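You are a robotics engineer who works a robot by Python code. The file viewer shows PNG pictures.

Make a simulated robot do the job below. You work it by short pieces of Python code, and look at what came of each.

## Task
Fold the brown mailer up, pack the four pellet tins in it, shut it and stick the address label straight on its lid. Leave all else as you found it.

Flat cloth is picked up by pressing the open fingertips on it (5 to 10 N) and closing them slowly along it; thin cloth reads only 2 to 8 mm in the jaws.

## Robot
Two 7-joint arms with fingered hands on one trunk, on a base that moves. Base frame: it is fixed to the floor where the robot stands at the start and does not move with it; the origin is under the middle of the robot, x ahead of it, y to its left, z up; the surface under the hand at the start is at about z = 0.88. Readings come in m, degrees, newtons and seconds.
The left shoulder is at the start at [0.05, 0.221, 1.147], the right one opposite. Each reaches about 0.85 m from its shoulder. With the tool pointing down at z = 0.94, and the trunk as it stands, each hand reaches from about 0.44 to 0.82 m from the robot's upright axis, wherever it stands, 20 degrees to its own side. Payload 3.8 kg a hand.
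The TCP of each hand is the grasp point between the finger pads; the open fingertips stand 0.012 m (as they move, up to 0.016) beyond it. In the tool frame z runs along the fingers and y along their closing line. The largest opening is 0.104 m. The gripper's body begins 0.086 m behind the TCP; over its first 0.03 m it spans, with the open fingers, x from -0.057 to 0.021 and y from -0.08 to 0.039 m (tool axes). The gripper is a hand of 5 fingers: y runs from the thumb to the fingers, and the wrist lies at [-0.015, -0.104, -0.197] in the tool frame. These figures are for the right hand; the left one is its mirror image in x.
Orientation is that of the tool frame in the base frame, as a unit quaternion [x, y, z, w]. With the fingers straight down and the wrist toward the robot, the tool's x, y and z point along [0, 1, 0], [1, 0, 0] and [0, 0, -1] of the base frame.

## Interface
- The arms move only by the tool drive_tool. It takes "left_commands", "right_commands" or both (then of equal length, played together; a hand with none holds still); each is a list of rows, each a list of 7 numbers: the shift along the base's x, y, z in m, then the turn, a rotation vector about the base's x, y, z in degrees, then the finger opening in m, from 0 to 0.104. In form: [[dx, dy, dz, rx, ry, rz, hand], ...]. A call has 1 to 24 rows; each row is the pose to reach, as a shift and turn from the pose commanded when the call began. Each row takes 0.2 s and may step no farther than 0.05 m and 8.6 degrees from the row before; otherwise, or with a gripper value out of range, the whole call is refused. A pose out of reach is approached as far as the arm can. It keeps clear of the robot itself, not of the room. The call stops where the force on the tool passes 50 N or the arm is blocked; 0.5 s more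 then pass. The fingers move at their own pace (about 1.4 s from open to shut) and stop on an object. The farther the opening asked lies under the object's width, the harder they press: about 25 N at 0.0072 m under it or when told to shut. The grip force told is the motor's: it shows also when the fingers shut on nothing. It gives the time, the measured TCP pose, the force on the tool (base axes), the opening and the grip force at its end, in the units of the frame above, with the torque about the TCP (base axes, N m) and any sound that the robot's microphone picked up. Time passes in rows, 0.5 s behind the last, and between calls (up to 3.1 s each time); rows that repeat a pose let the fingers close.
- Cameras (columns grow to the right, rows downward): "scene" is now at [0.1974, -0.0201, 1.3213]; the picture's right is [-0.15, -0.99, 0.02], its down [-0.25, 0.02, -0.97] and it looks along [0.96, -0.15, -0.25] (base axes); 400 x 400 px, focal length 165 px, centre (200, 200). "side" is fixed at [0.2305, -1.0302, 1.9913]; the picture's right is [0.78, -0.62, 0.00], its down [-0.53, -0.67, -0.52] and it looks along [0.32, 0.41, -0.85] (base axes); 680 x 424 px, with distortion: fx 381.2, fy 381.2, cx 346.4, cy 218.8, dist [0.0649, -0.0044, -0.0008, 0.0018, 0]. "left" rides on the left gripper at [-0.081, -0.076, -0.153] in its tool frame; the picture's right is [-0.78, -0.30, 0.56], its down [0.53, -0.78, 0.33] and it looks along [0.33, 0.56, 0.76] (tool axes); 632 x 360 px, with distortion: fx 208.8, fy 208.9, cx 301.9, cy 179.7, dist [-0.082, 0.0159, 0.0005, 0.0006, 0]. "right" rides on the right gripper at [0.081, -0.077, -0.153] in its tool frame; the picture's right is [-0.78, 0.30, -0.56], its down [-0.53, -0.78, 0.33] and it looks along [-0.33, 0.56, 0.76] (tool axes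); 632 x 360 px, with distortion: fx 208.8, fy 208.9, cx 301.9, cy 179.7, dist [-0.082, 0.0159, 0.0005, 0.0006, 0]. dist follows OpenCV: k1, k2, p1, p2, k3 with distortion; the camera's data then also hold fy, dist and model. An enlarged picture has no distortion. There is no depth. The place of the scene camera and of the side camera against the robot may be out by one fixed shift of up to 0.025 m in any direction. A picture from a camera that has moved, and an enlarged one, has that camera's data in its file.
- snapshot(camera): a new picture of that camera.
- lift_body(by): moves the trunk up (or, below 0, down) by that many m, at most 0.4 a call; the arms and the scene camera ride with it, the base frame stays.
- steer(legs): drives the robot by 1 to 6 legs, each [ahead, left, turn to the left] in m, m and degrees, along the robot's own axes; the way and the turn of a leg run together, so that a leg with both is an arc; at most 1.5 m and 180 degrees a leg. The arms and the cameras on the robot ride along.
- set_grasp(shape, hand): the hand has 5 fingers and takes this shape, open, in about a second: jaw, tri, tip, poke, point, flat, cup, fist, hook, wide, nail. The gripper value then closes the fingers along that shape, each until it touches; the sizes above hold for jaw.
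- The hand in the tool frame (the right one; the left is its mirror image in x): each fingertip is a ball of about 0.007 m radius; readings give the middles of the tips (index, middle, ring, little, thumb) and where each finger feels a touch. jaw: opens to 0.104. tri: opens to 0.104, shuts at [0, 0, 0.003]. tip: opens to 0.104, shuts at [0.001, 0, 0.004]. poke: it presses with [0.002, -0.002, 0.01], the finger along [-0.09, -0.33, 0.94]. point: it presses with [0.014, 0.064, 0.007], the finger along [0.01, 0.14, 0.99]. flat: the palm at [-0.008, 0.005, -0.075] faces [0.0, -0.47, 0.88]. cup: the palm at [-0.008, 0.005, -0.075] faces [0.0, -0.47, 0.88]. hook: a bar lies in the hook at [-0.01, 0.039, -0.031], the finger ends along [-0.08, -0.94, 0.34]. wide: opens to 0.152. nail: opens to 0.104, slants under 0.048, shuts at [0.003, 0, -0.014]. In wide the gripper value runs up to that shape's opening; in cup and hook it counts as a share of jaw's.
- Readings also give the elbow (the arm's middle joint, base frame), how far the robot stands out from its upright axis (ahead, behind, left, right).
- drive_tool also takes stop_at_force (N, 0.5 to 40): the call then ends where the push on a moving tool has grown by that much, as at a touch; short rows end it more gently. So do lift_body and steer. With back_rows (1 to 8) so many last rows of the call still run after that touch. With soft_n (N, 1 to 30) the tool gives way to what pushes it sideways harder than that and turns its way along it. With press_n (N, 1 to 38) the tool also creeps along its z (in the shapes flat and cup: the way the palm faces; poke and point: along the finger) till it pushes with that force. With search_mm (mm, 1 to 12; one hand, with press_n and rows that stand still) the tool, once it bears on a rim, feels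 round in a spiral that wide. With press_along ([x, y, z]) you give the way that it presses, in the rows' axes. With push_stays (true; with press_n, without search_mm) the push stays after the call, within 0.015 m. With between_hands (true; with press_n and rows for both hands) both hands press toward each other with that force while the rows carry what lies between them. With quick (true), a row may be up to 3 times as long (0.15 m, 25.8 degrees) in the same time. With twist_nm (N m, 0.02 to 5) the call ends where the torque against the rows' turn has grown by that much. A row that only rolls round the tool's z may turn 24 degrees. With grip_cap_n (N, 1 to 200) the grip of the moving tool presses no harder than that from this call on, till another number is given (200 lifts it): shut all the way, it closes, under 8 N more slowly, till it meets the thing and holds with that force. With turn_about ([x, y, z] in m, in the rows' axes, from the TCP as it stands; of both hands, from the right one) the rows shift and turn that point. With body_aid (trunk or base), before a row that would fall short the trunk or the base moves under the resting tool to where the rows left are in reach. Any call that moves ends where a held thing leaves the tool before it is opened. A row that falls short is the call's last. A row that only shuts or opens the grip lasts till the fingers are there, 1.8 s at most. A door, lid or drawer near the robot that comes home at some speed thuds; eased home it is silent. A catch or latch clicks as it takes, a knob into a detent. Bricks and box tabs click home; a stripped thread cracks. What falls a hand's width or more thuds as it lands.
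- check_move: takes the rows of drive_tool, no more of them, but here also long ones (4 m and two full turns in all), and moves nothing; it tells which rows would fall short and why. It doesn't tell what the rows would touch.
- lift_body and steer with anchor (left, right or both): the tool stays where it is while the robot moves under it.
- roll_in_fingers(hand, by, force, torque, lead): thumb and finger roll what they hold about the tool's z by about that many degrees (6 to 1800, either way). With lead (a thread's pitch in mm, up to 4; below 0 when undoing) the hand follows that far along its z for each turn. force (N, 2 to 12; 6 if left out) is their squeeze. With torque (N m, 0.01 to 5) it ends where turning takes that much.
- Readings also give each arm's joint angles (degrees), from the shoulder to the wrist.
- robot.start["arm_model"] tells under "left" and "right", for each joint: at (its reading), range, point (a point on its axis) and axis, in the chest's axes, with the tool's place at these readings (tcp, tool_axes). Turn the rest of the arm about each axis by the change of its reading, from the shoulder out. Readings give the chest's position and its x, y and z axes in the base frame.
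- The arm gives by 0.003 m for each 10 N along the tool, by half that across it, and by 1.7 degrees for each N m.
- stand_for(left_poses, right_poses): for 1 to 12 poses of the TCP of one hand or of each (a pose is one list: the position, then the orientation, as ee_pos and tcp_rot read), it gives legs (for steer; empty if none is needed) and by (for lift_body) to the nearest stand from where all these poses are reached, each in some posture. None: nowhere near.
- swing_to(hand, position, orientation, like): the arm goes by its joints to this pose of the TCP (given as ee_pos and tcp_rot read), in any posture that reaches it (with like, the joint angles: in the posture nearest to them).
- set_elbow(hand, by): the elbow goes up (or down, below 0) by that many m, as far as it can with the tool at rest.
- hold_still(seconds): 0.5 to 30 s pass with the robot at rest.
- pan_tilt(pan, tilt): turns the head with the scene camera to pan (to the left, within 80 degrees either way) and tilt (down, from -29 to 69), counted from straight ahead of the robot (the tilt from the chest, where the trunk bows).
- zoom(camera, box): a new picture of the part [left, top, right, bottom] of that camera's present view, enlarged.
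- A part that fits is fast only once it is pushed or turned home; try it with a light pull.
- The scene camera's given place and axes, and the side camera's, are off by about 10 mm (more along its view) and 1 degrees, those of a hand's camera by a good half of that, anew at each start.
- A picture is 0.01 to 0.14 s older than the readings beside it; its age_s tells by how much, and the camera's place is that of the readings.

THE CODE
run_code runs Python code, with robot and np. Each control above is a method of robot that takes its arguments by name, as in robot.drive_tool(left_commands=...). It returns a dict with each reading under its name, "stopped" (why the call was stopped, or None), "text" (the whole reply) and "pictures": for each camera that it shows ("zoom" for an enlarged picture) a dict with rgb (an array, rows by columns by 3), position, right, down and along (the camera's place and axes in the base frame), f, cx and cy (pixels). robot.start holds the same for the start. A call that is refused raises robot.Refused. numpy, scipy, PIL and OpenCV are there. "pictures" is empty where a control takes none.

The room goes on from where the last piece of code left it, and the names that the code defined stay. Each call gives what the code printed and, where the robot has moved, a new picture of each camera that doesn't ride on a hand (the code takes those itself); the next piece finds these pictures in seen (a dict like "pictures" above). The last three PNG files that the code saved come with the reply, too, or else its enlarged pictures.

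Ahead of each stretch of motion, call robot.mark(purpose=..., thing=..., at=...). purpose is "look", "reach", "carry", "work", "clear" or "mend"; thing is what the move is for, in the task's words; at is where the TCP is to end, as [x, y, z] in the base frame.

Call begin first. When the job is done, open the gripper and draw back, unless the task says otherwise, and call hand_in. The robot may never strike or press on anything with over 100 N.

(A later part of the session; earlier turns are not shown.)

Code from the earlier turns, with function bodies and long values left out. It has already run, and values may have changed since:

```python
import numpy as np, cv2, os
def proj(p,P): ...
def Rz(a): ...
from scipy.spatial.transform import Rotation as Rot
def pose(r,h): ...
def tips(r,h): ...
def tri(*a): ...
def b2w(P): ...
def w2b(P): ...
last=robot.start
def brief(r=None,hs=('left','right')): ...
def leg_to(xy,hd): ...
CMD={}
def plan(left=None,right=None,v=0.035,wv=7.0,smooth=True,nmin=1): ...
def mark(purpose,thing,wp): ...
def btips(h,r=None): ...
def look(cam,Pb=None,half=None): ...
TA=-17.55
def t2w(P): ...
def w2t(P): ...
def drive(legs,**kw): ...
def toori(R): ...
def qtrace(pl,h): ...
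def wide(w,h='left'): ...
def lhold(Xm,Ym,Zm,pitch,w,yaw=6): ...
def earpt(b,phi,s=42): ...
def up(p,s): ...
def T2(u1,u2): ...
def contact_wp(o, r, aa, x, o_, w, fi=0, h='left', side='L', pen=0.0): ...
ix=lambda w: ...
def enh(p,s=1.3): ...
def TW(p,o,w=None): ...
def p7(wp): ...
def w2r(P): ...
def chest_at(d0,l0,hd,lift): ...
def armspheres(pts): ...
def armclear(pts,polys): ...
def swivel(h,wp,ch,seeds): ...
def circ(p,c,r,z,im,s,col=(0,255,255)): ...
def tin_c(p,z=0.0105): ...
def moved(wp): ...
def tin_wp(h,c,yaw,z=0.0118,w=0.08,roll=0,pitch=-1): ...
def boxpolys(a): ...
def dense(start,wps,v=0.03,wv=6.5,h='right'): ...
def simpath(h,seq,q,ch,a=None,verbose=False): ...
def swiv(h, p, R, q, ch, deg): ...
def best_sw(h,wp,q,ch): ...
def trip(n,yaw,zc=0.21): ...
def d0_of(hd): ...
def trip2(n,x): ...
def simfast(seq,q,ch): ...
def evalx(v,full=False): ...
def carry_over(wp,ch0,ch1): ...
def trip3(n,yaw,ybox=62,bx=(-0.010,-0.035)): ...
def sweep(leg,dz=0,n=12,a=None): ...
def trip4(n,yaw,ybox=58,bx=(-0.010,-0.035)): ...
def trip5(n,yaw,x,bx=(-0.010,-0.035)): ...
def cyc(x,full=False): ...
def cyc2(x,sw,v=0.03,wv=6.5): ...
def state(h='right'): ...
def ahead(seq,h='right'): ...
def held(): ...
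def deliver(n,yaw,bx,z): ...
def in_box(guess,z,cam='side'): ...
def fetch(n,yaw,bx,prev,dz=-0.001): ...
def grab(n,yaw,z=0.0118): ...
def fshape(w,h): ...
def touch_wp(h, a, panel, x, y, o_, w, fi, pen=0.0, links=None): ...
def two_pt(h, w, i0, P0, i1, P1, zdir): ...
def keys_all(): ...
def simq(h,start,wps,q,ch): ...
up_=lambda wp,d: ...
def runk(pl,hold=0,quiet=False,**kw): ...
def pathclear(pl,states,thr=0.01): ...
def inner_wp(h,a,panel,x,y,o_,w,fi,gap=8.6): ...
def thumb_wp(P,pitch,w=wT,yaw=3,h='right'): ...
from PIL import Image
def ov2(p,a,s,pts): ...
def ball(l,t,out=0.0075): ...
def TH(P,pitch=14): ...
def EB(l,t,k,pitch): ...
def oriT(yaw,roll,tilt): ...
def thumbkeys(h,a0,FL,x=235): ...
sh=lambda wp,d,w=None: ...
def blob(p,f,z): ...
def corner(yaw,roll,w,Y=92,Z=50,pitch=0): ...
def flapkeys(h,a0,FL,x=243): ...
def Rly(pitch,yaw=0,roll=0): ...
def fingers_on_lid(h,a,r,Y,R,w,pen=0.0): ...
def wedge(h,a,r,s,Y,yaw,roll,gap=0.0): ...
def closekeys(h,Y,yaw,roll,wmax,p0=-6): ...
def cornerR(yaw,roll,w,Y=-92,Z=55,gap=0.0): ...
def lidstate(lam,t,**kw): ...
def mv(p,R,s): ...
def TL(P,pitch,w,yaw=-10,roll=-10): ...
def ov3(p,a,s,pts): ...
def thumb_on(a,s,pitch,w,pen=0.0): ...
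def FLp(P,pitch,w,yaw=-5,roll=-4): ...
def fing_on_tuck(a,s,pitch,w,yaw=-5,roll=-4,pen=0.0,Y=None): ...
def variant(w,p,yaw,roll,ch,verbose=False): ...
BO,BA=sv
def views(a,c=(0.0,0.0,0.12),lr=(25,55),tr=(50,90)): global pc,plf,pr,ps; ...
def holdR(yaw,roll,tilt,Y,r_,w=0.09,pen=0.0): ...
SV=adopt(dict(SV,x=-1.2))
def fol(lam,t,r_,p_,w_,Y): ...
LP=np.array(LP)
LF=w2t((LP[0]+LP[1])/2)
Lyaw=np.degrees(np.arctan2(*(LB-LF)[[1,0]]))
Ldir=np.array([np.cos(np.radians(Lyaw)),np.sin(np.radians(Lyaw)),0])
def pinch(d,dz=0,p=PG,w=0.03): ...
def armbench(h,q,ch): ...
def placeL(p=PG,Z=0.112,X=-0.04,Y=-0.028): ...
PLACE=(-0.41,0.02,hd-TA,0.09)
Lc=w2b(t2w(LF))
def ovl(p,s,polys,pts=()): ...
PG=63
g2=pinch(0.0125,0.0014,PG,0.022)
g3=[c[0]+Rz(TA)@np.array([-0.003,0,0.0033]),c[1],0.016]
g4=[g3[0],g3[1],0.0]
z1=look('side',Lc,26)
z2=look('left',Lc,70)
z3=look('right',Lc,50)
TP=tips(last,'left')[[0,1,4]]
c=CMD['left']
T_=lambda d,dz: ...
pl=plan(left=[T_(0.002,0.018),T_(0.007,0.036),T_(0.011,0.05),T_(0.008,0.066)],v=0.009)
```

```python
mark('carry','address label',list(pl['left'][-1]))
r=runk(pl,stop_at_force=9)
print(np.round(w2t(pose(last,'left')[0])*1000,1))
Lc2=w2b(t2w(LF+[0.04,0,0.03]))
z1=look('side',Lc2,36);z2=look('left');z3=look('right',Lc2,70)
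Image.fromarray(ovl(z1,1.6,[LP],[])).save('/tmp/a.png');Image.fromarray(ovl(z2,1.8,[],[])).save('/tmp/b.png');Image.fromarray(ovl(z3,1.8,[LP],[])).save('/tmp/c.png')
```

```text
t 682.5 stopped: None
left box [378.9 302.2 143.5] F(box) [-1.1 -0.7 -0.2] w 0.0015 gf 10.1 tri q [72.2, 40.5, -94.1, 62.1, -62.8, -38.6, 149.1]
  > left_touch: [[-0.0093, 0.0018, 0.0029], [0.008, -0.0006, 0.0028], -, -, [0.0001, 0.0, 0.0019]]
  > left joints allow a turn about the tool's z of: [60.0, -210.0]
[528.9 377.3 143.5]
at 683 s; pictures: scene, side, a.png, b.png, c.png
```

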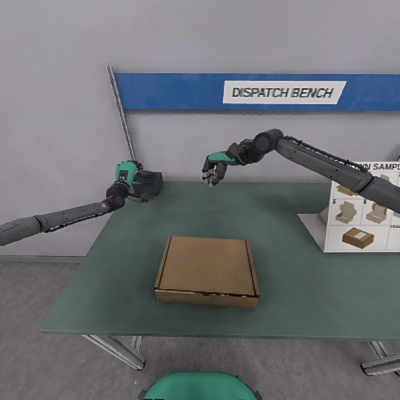

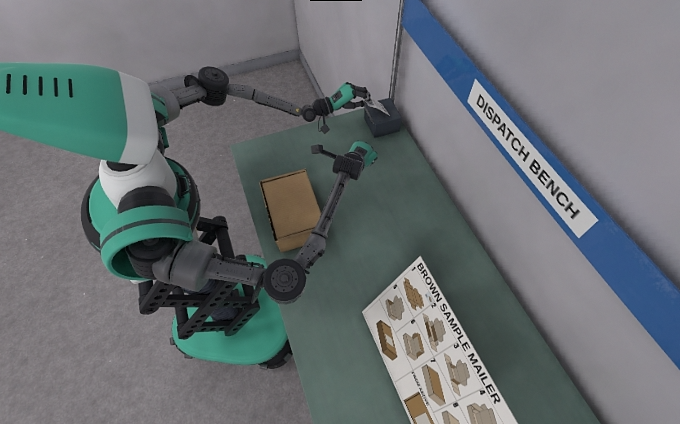

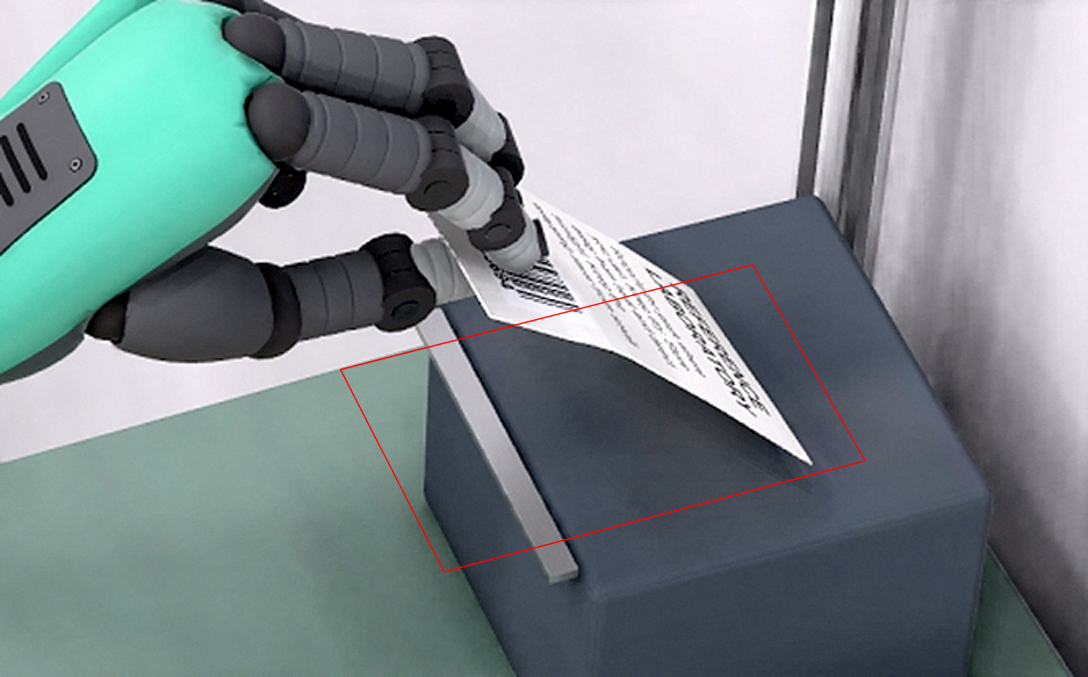

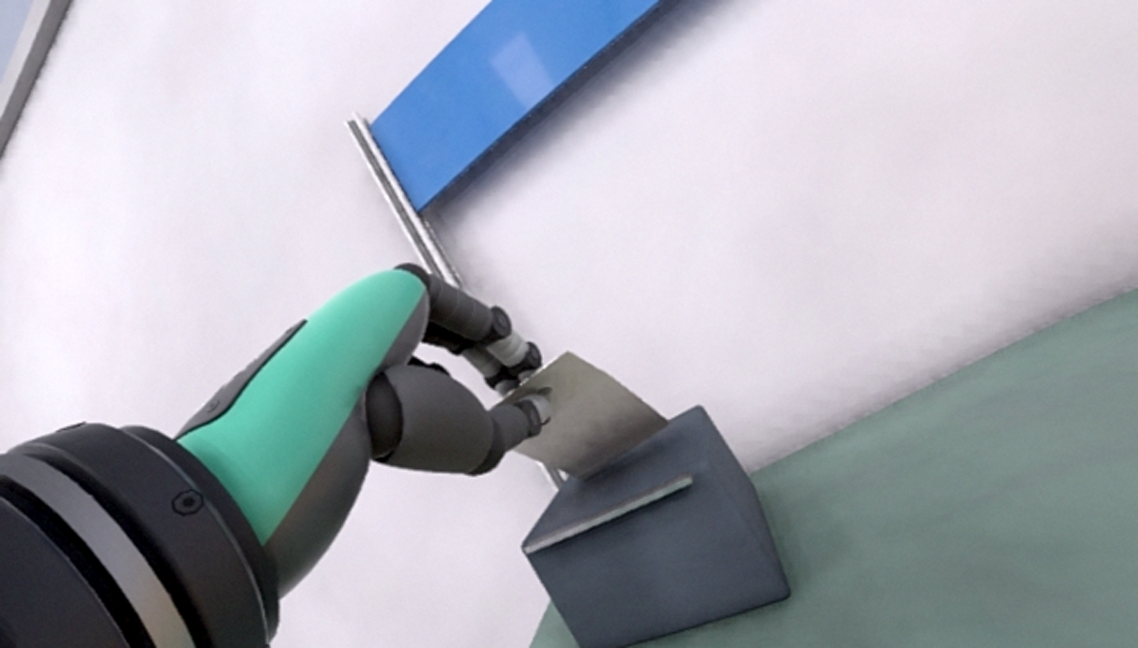

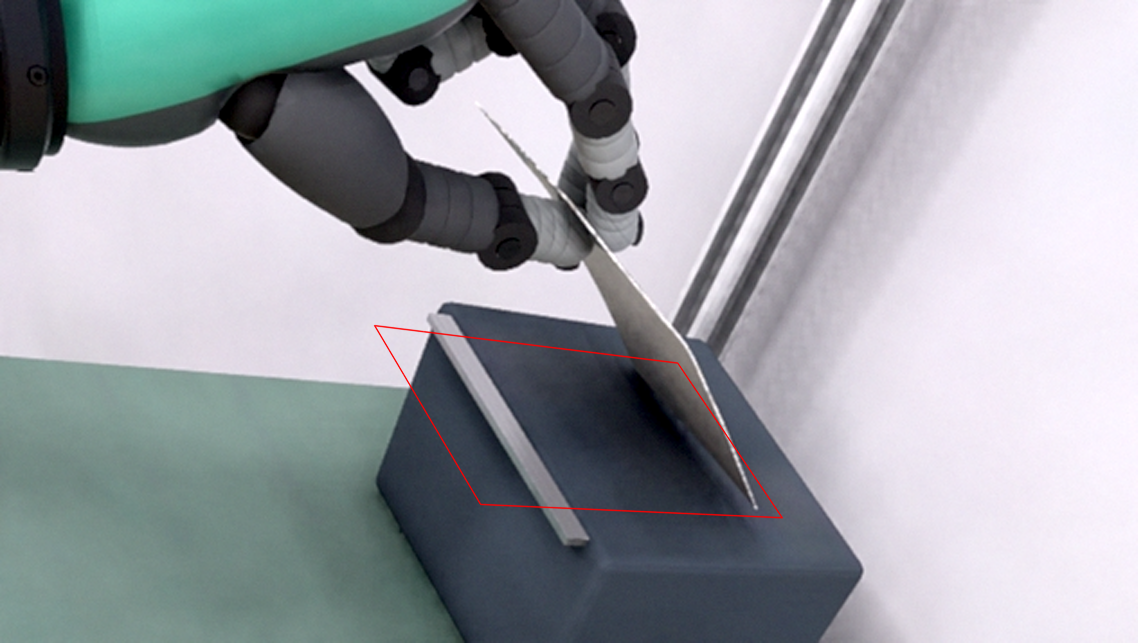

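```python
c=CMD['left'];w1=[c[0]+Rz(TA)@np.array([-0.02,-0.005,0.022]),c[1],0.0];w2=TW((0.43,0.25,0.18),(Lyaw,PG,0),0.0)
pl=plan(left=[w1,w2],v=0.03);qtrace(pl,'left');pathclear(pl,SV,0.03)
mark('carry','address label',b2w((-0.04,-0.028,0.17)))
r=runk(pl)
if not r['stopped']:
    x,y,hd=last['robot x, y, heading'];leg=leg_to(t2w(np.array([PLACE[0],PLACE[1],0])),hd);print(np.round(leg,3));sweep(leg)
    r=drive([leg]);brief();print(w2t(np.array([*last['robot x, y, heading'][:2],0.88])),last['robot x, y, heading'][2]-TA)
CMD['left'][2]=0.0;CMD['right'][2]=0.008
P=w2b(pose(last,'left')[0])+[0.03,0,-0.03]
z1=look('side',P,50);z2=look('scene',(0.02,0.03,0.09),65);z3=look('scene');plf=look('left');pr=look('right')
Image.fromarray(enh(z1,1.6)).save('/tmp/a.png');Image.fromarray(enh(z2,2.2)).save('/tmp/b.png');Image.fromarray(np.vstack([enh(plf,1.7),enh(pr,1.7)])).save('/tmp/c.png')
```

```text
left 6 rows worst 0.0 qmin [ 72  46 -93  74 -56 -58 116] qmax [ 73  51 -93  98 -41 -40 140] end [ 72  46 -93  98 -41 -58 116] maxstep 11.0
t 684.2 stopped: None
left box [283.3 172.7 179.5] F(box) [ 0.5 -0.3  0.8] w 0.0024 gf 10.2 tri q [71.5, 45.7, -93.3, 97.5, -41.4, -57.8, 116.5]
  > left_touch: [[-0.0085, 0.0022, 0.0024], [0.0078, 0.0, 0.0029], -, -, [0.0, 0.0001, 0.002]]
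  > left joints allow a turn about the tool's z of: [310.0, -180.0]
[-0.185 -0.078  0.   ]
right stand,box,bench [213.  94. 174.]
left stand,box,bench [444.  44. 125.]
trunk to edge, axis to legs [ 90. 436.]
t 686.3 stopped: None
left box [100.   88.4 179.1] F(box) [0.6 0.1 0.3] w 0.0018 gf 10.4 tri q [71.5, 45.7, -93.3, 97.4, -41.5, -57.6, 116.7]
right box [ 37.2 -85.2 194. ] F(box) [0.4 0.  0.3] w 0.007 gf 0.0 jaw q [78.8, 37.0, -70.6, 87.2, 81.9, -49.9, 7.8]
  > left_touch: [[-0.0092, 0.0023, 0.0041], [0.0075, 0.0, 0.0033], -, -, [0.0005, 0.0003, 0.003]]
[-0.4174  0.0133  0.0007] 0.9499999999999993
at 686 s; pictures: scene, side, a.png, b.png, c.png
```

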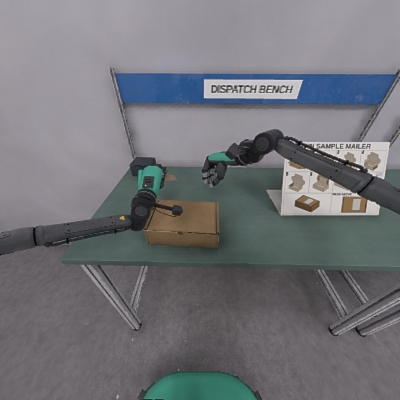

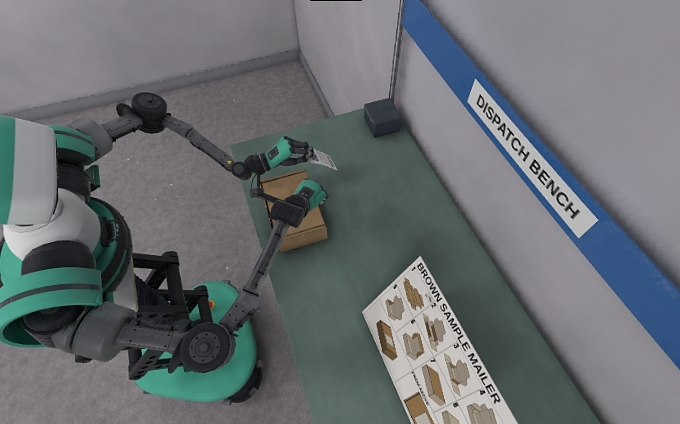

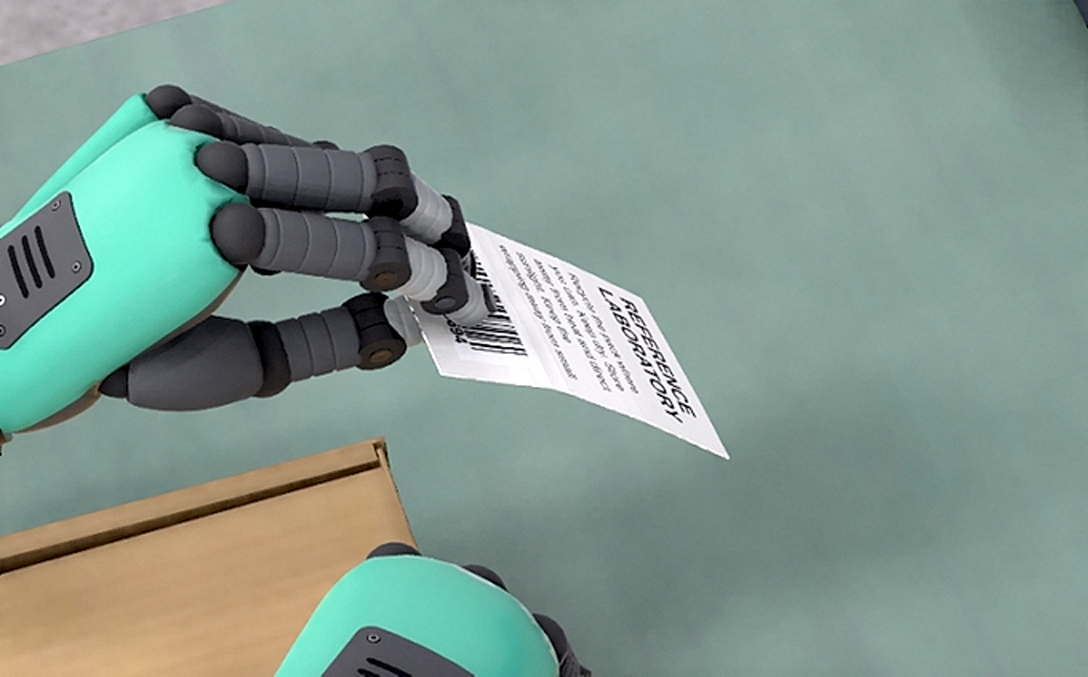

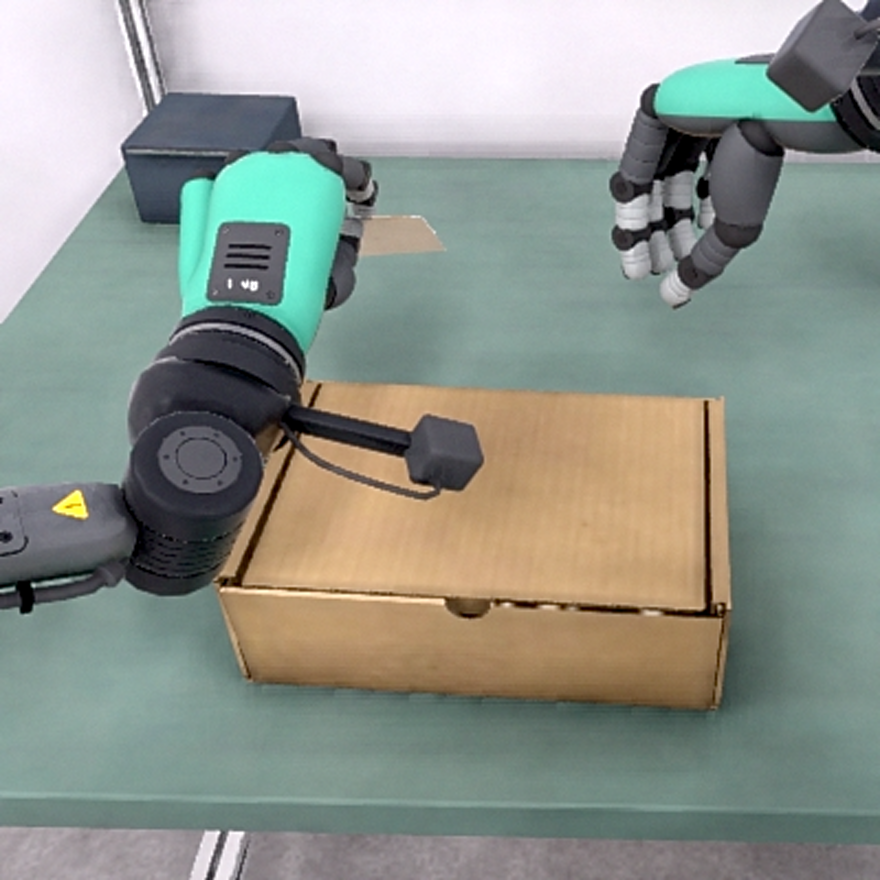

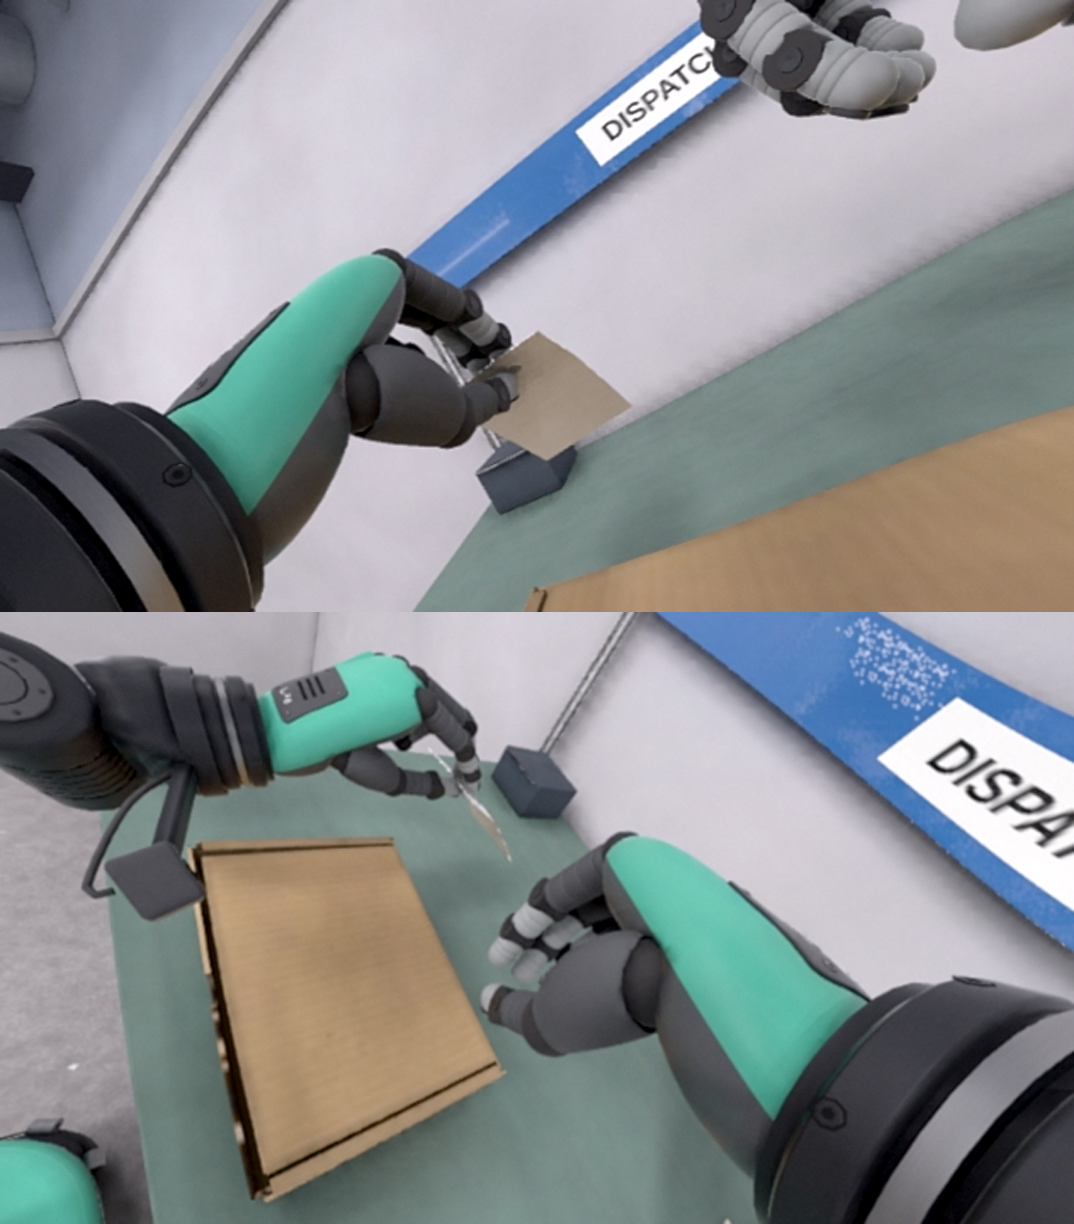

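```python
from PIL import Image
def sv(name,im): Image.fromarray(im).save(name)
Pl=np.array([0.135,0.085,0.15])
z1=look('side',Pl,45); z2=look('scene',np.array([0.07,0.04,0.11]),55); plf=look('left'); pr=look('right')
print(z1['rgb'].shape,z2['rgb'].shape,plf['rgb'].shape)
sv('a.png',enh(z1,1.6)); sv('b.png',enh(z2,2.2)); sv('c.png',np.vstack([enh(plf,1.7),enh(pr,1.7)]))
brief(); print(np.round(btips('left')*1000,1)); print(np.round(btips('right')*1000,1))
for n,p in(('side',z1),('scene',z2),('left',plf),('right',pr)): print(n,np.round(w2b(p['position'])*1000), np.round(np.array(p['along'])@Rz(BA),2))
```

```text
(423, 680, 3) (400, 400, 3) (360, 632, 3)
t 686.3 stopped: None
left box [100.   88.4 179.1] F(box) [0.6 0.1 0.3] w 0.0018 gf 10.4 tri q [71.5, 45.7, -93.3, 97.4, -41.5, -57.6, 116.7]
right box [ 37.2 -85.2 194. ] F(box) [0.4 0.  0.3] w 0.007 gf 0.0 jaw q [78.8, 37.0, -70.6, 87.2, 81.9, -49.9, 7.8]
  > left_touch: [[-0.0092, 0.0023, 0.0041], [0.0075, 0.0, 0.0033], -, -, [0.0005, 0.0003, 0.003]]
[[106.1  79.9 184. ]
 [105.2  97.3 182.1]
 [ 40.6 113.5 205.1]
 [ 34.5 126.1 207.3]
 [ 99.4  88.  173.9]]
[[  40.8  -72.   193.7]
 [  53.2  -84.2  190.8]
 [  63.5  -96.4  192.3]
 [  76.2 -108.5  201.2]
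 [  29.2  -91.8  188.2]]
side [ -55. -721. 1127.] [ 0.17  0.49 -0.85]
scene [-432.  -77.  490.] [ 0.78  0.04 -0.62]
left [-71.  -2. 182.] [0.93 0.33 0.15]
right [ -72. -125.  331.] [ 0.65  0.34 -0.68]
at 686 s; pictures: a.png, b.png, c.png
```

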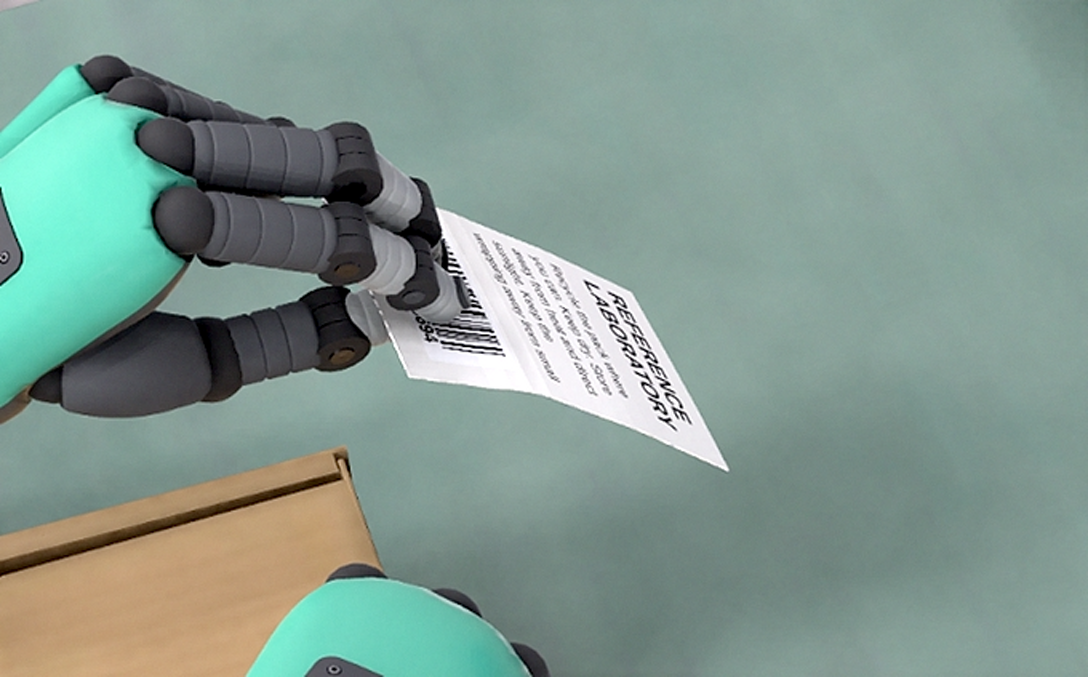

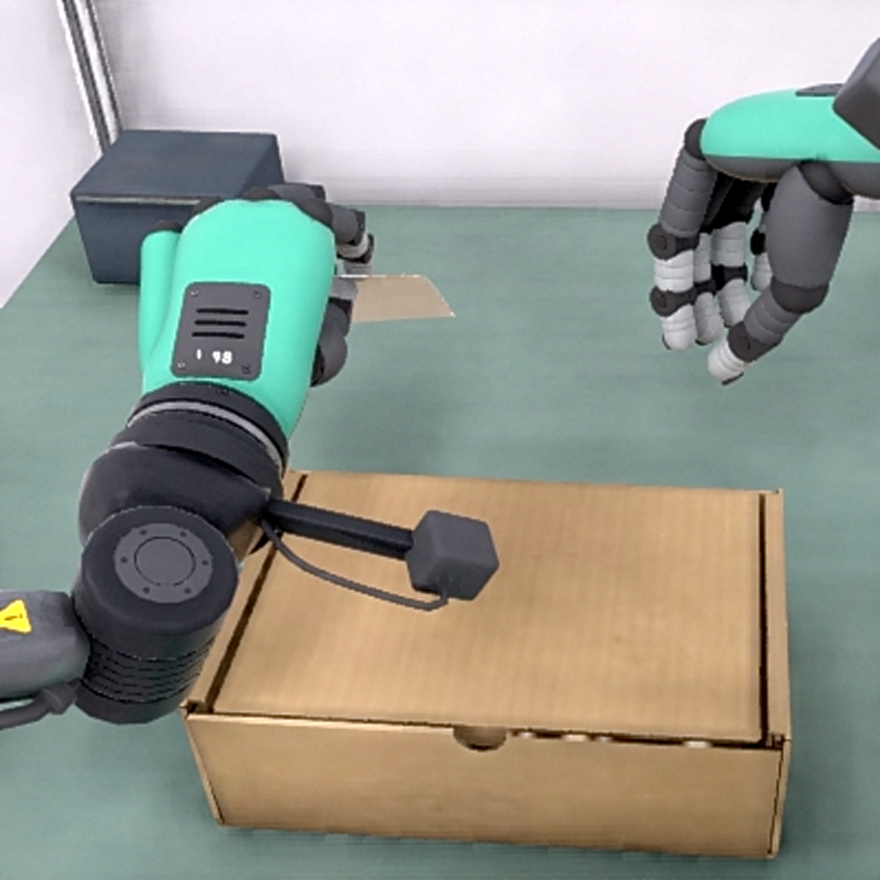

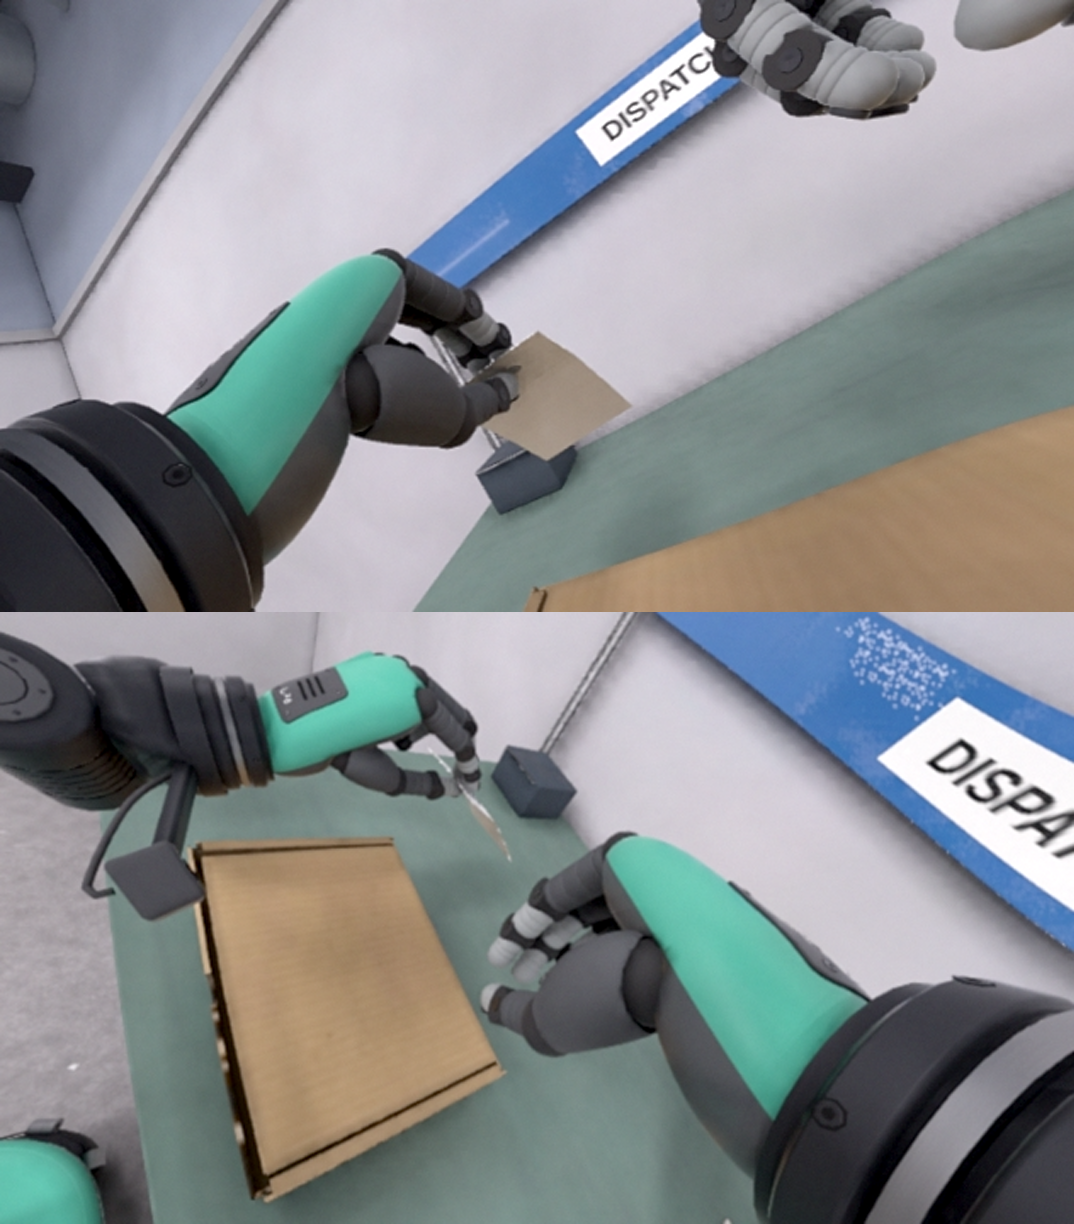

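```python
a=look('scene',np.array([-0.08,-0.05,0.08]),18); b=look('right',np.array([-0.08,-0.05,0.08]),60); c=look('side',np.array([-0.08,-0.05,0.08]),25)
sv('a.png',enh(a,2.2)); sv('b.png',enh(b,1.7)); sv('c.png',enh(c,1.6))
```

```text
at 686 s; pictures: a.png, b.png, c.png
```

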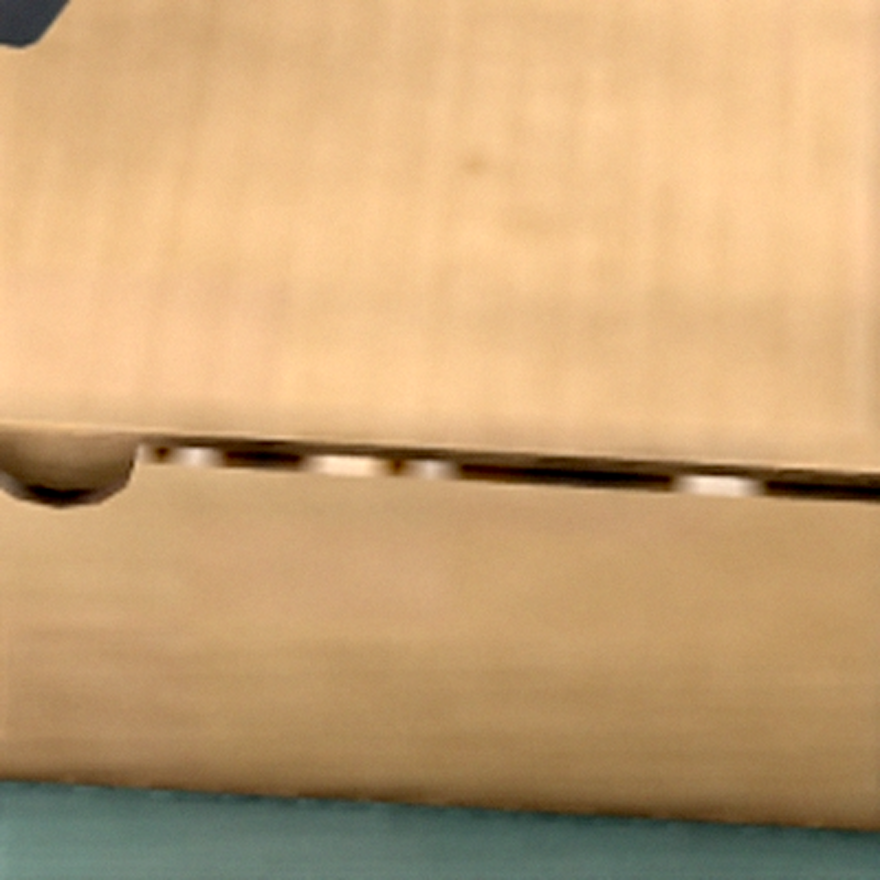

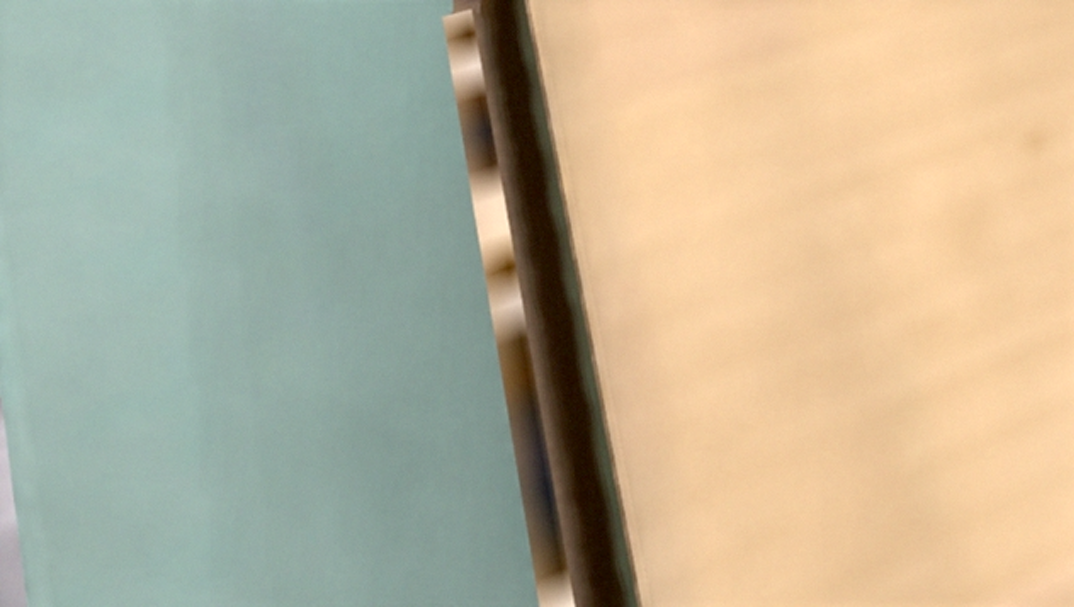

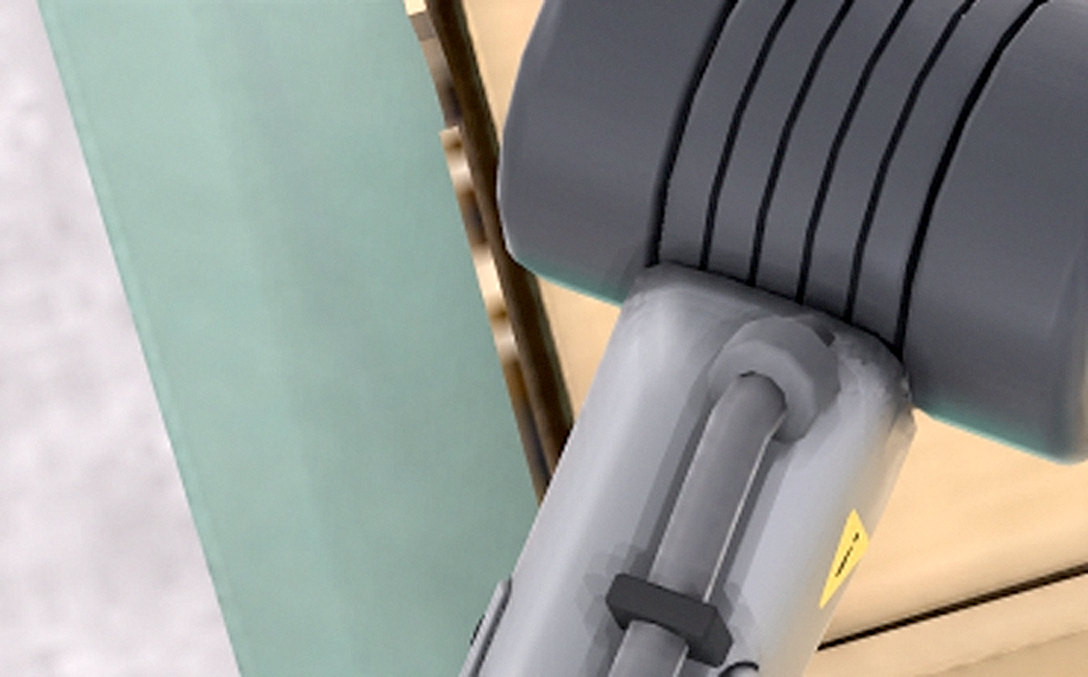

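```python
Pl=np.array([0.135,0.088,0.155])
zl=look('left',Pl,60); zr=look('right',Pl,45); zs=look('scene',Pl,20)
sv('a.png',enh(zl,1.7)); sv('b.png',enh(zr,1.7)); sv('c.png',enh(zs,2.2))
```

```text
at 686 s; pictures: a.png, b.png, c.png
```

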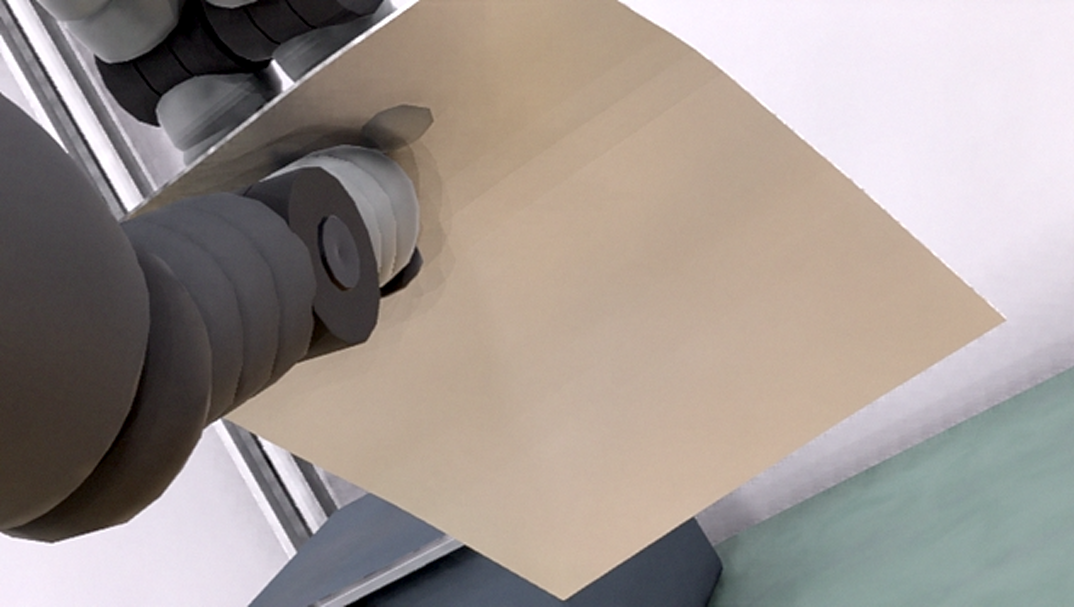

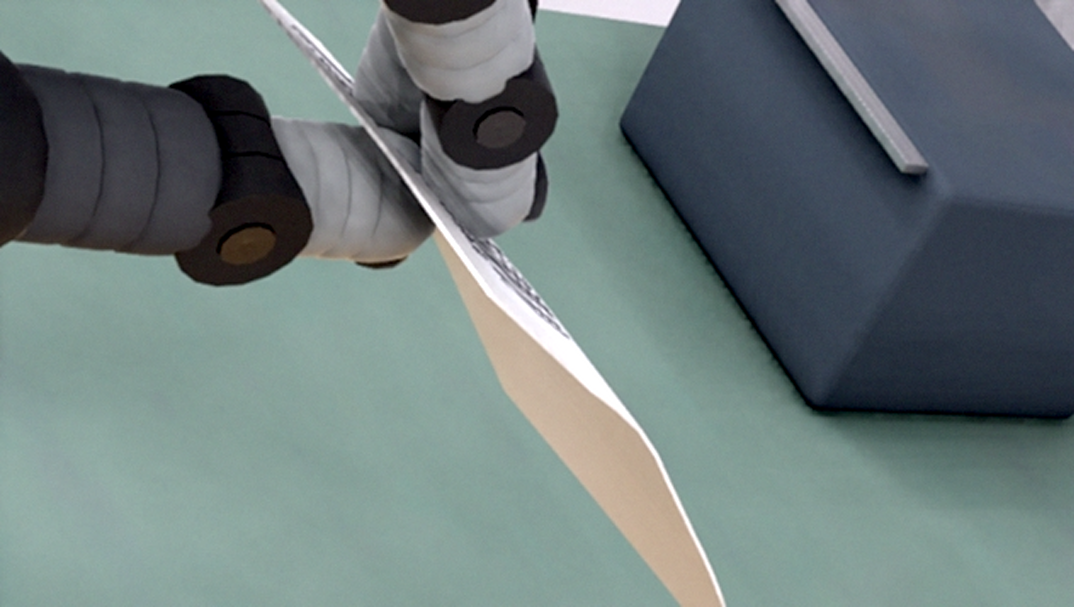

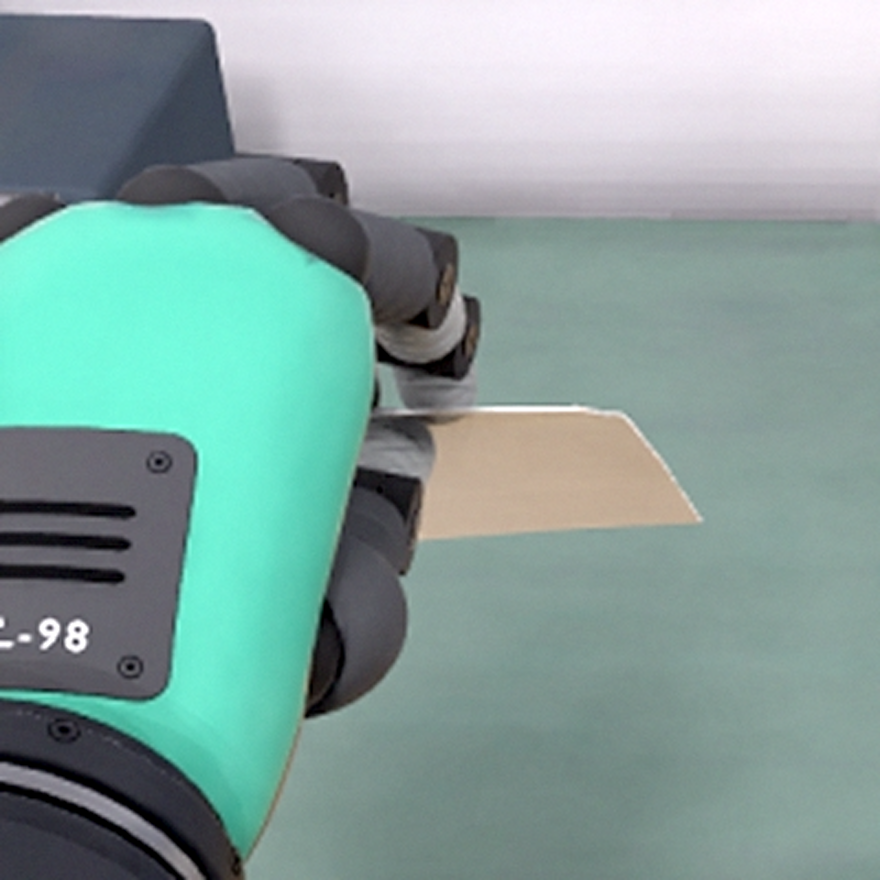

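```python
def T3(*a):
    X,e=tri(*[(p,np.array(uv,float)/s) for p,s,uv in a]); return np.round(w2b(X)*1000,1),e
FRt=T3((z1,1.6,(728,471)),(zl,1.7,(1006,320)),(zs,2.2,(703,521)),(pr,1.7,(510,861-612)))
FLt=T3((z1,1.6,(627,290)),(zl,1.7,(563,600)))
NRt=T3((z1,1.6,(409,378)),(plf,1.7,(538,332)),(zs,2.2,(579,406)),(zr,1.7,(492,298)))
HRt=T3((z1,1.6,(548,394)),(zl,1.7,(705,55)),(zs,2.2,(623,413)),(zr,1.7,(652,448)))
for n,v in(('FR',FRt),('FL',FLt),('NR',NRt),('HR',HRt)): print(n,v)
print(np.linalg.norm(FRt[0]-FLt[0]),np.linalg.norm(NRt[0]-HRt[0]),np.linalg.norm(FRt[0]-HRt[0]))
print(toori(Rz(-BA)@pose(last,'left')[1]))
```

```text
FR (array([174.4,  49.3, 116.2]), array([1. , 1.5, 0.8, 1.5]))
FL (array([170.1, 124.3, 112.2]), array([0.5, 0.5]))
NR (array([ 89.9,  50.4, 189.3]), array([0.8, 0.8, 0.3, 1.4]))
HR (array([125.9,  50.9, 167.8]), array([0.9, 1.9, 1. , 2.1]))
75.22958194752913 41.934472692523514 70.83339607840358
[-0.2 63.1  0. ]
at 686 s; pictures: none, as the robot has not moved
```

```python
from scipy.optimize import least_squares
LW,LL=0.0755,0.1135
def labpts(a):
    # a: cx,cy,cz (mm, near edge centre, box frame), yaw, roll, p1,p2,p3 (deg, down)
    Q=Rz(a[3])@Rot.from_euler('x',a[4],degrees=True).as_matrix();c=np.array(a[:3])/1000;P=[c]
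    for p in a[5:8]: P.append(P[-1]+Q@np.array([np.cos(np.radians(p)),0,-np.sin(np.radians(p))])*LL/3)
    P=np.array(P);y=Q[:,1]*LW/2
    return b2w(P-y),b2w(P+y)   # right edge, left edge
def ledge(a,k):
    Rr,Lf=labpts(a)
    P={'R':Rr,'L':Lf,'N':np.array([Rr[0],Lf[0]]),'F':np.array([Rr[3],Lf[3]]),'NR':Rr[:1],'NL':Lf[:1],'FR':Rr[3:],'FL':Lf[3:]}[k];return P
def segd(uv,q):
    best=None
    for A,B in zip(uv,uv[1:]):
        d=B-A;t=np.clip((q-A)@d/(d@d),-0.05,1.05);e=q-A-t*d;s=np.sign(d[0]*e[1]-d[1]*e[0])*np.linalg.norm(e)
        if best is None or abs(s)<abs(best): best=s
    return best
def fitlab(obs,a0,soff=0.8):
    cams=sorted({o[0]['cam'] for o in obs})
    def res(x):
        a=x[:8];r=[]
        for p,s,items in obs:
            i=cams.index(p['cam']);off=(x[8+2*i]*p['right']+x[9+2*i]*p['down'])/1000
            for k,qs in items.items():
                P=ledge(a,k)+off;sc=np.linalg.norm(P.mean(0)-p['position'])/p['f']*1000
                if len(P)==1: r+=list((proj(p,P)[0]-np.array(qs)/s)*sc/0.3)
                else:
                    Pd=np.vstack([np.linspace(A,B,4)[:-1] for A,B in zip(P,P[1:])]+[P[-1:]]);uv=proj(p,Pd)
                    r+=[segd(uv,np.array(q)/s)*sc/0.3 for q in qs]
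        return np.r_[r,x[8:]/soff]
    f=least_squares(res,np.r_[a0,np.zeros(2*len(cams))],loss='soft_l1');C=np.linalg.inv(f.jac.T@f.jac)
    print('fit',np.round(f.x[:8],1),'sd',np.round(np.sqrt(np.diag(C))[:8],2),'offs',dict(zip(cams,np.round(f.x[8:].reshape(-1,2),1).tolist())),'rms',round(np.sqrt(np.mean(f.fun**2))*0.3,2))
    return f.x[:8]
obs=[(zl,1.7,dict(FR=(1006,320),FL=(563,600),L=[(228,418),(400,512)],N=[(125,218),(418,0)],R=[(620,0),(860,186)])),
     (plf,1.7,dict(NR=(538,332))),
     (z1,1.6,dict(FR=(728,471),FL=(627,290),NR=(409,378),L=[(440,208),(520,240)],R=[(500,387),(600,414)],N=[(372,295)])),
     (zs,2.2,dict(FR=(703,521),F=[(420,540)],NR=(579,406),N=[(400,410)])),
     (zr,1.7,dict(NR=(492,298),N=[(263,0)],L=[(437,232),(505,392),(682,607)],R=[(725,607)]))]
LA=fitlab(obs,[90,88,189,0,0,30,45,47])
def labpoly(a):
    Rr,Lf=labpts(a);return [np.array([Rr[i],Rr[i+1],Lf[i+1],Lf[i]]) for i in range(3)]
sv('a.png',ovl(z1,1.6,labpoly(LA)));sv('b.png',ovl(zl,1.7,labpoly(LA)))
```

```text
fit [ 88.5  88.2 187.6   2.9  -4.3  31.3  44.5  47.8] sd [0.68 0.64 0.88 0.17 0.17 0.72 0.71 0.63] offs {'left': [-0.4, -0.6], 'right': [-0.3, 2.6], 'scene': [0.2, 1.4], 'side': [-0.2, -0.4]} rms 6.4
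at 686 s; pictures: a.png, b.png
```

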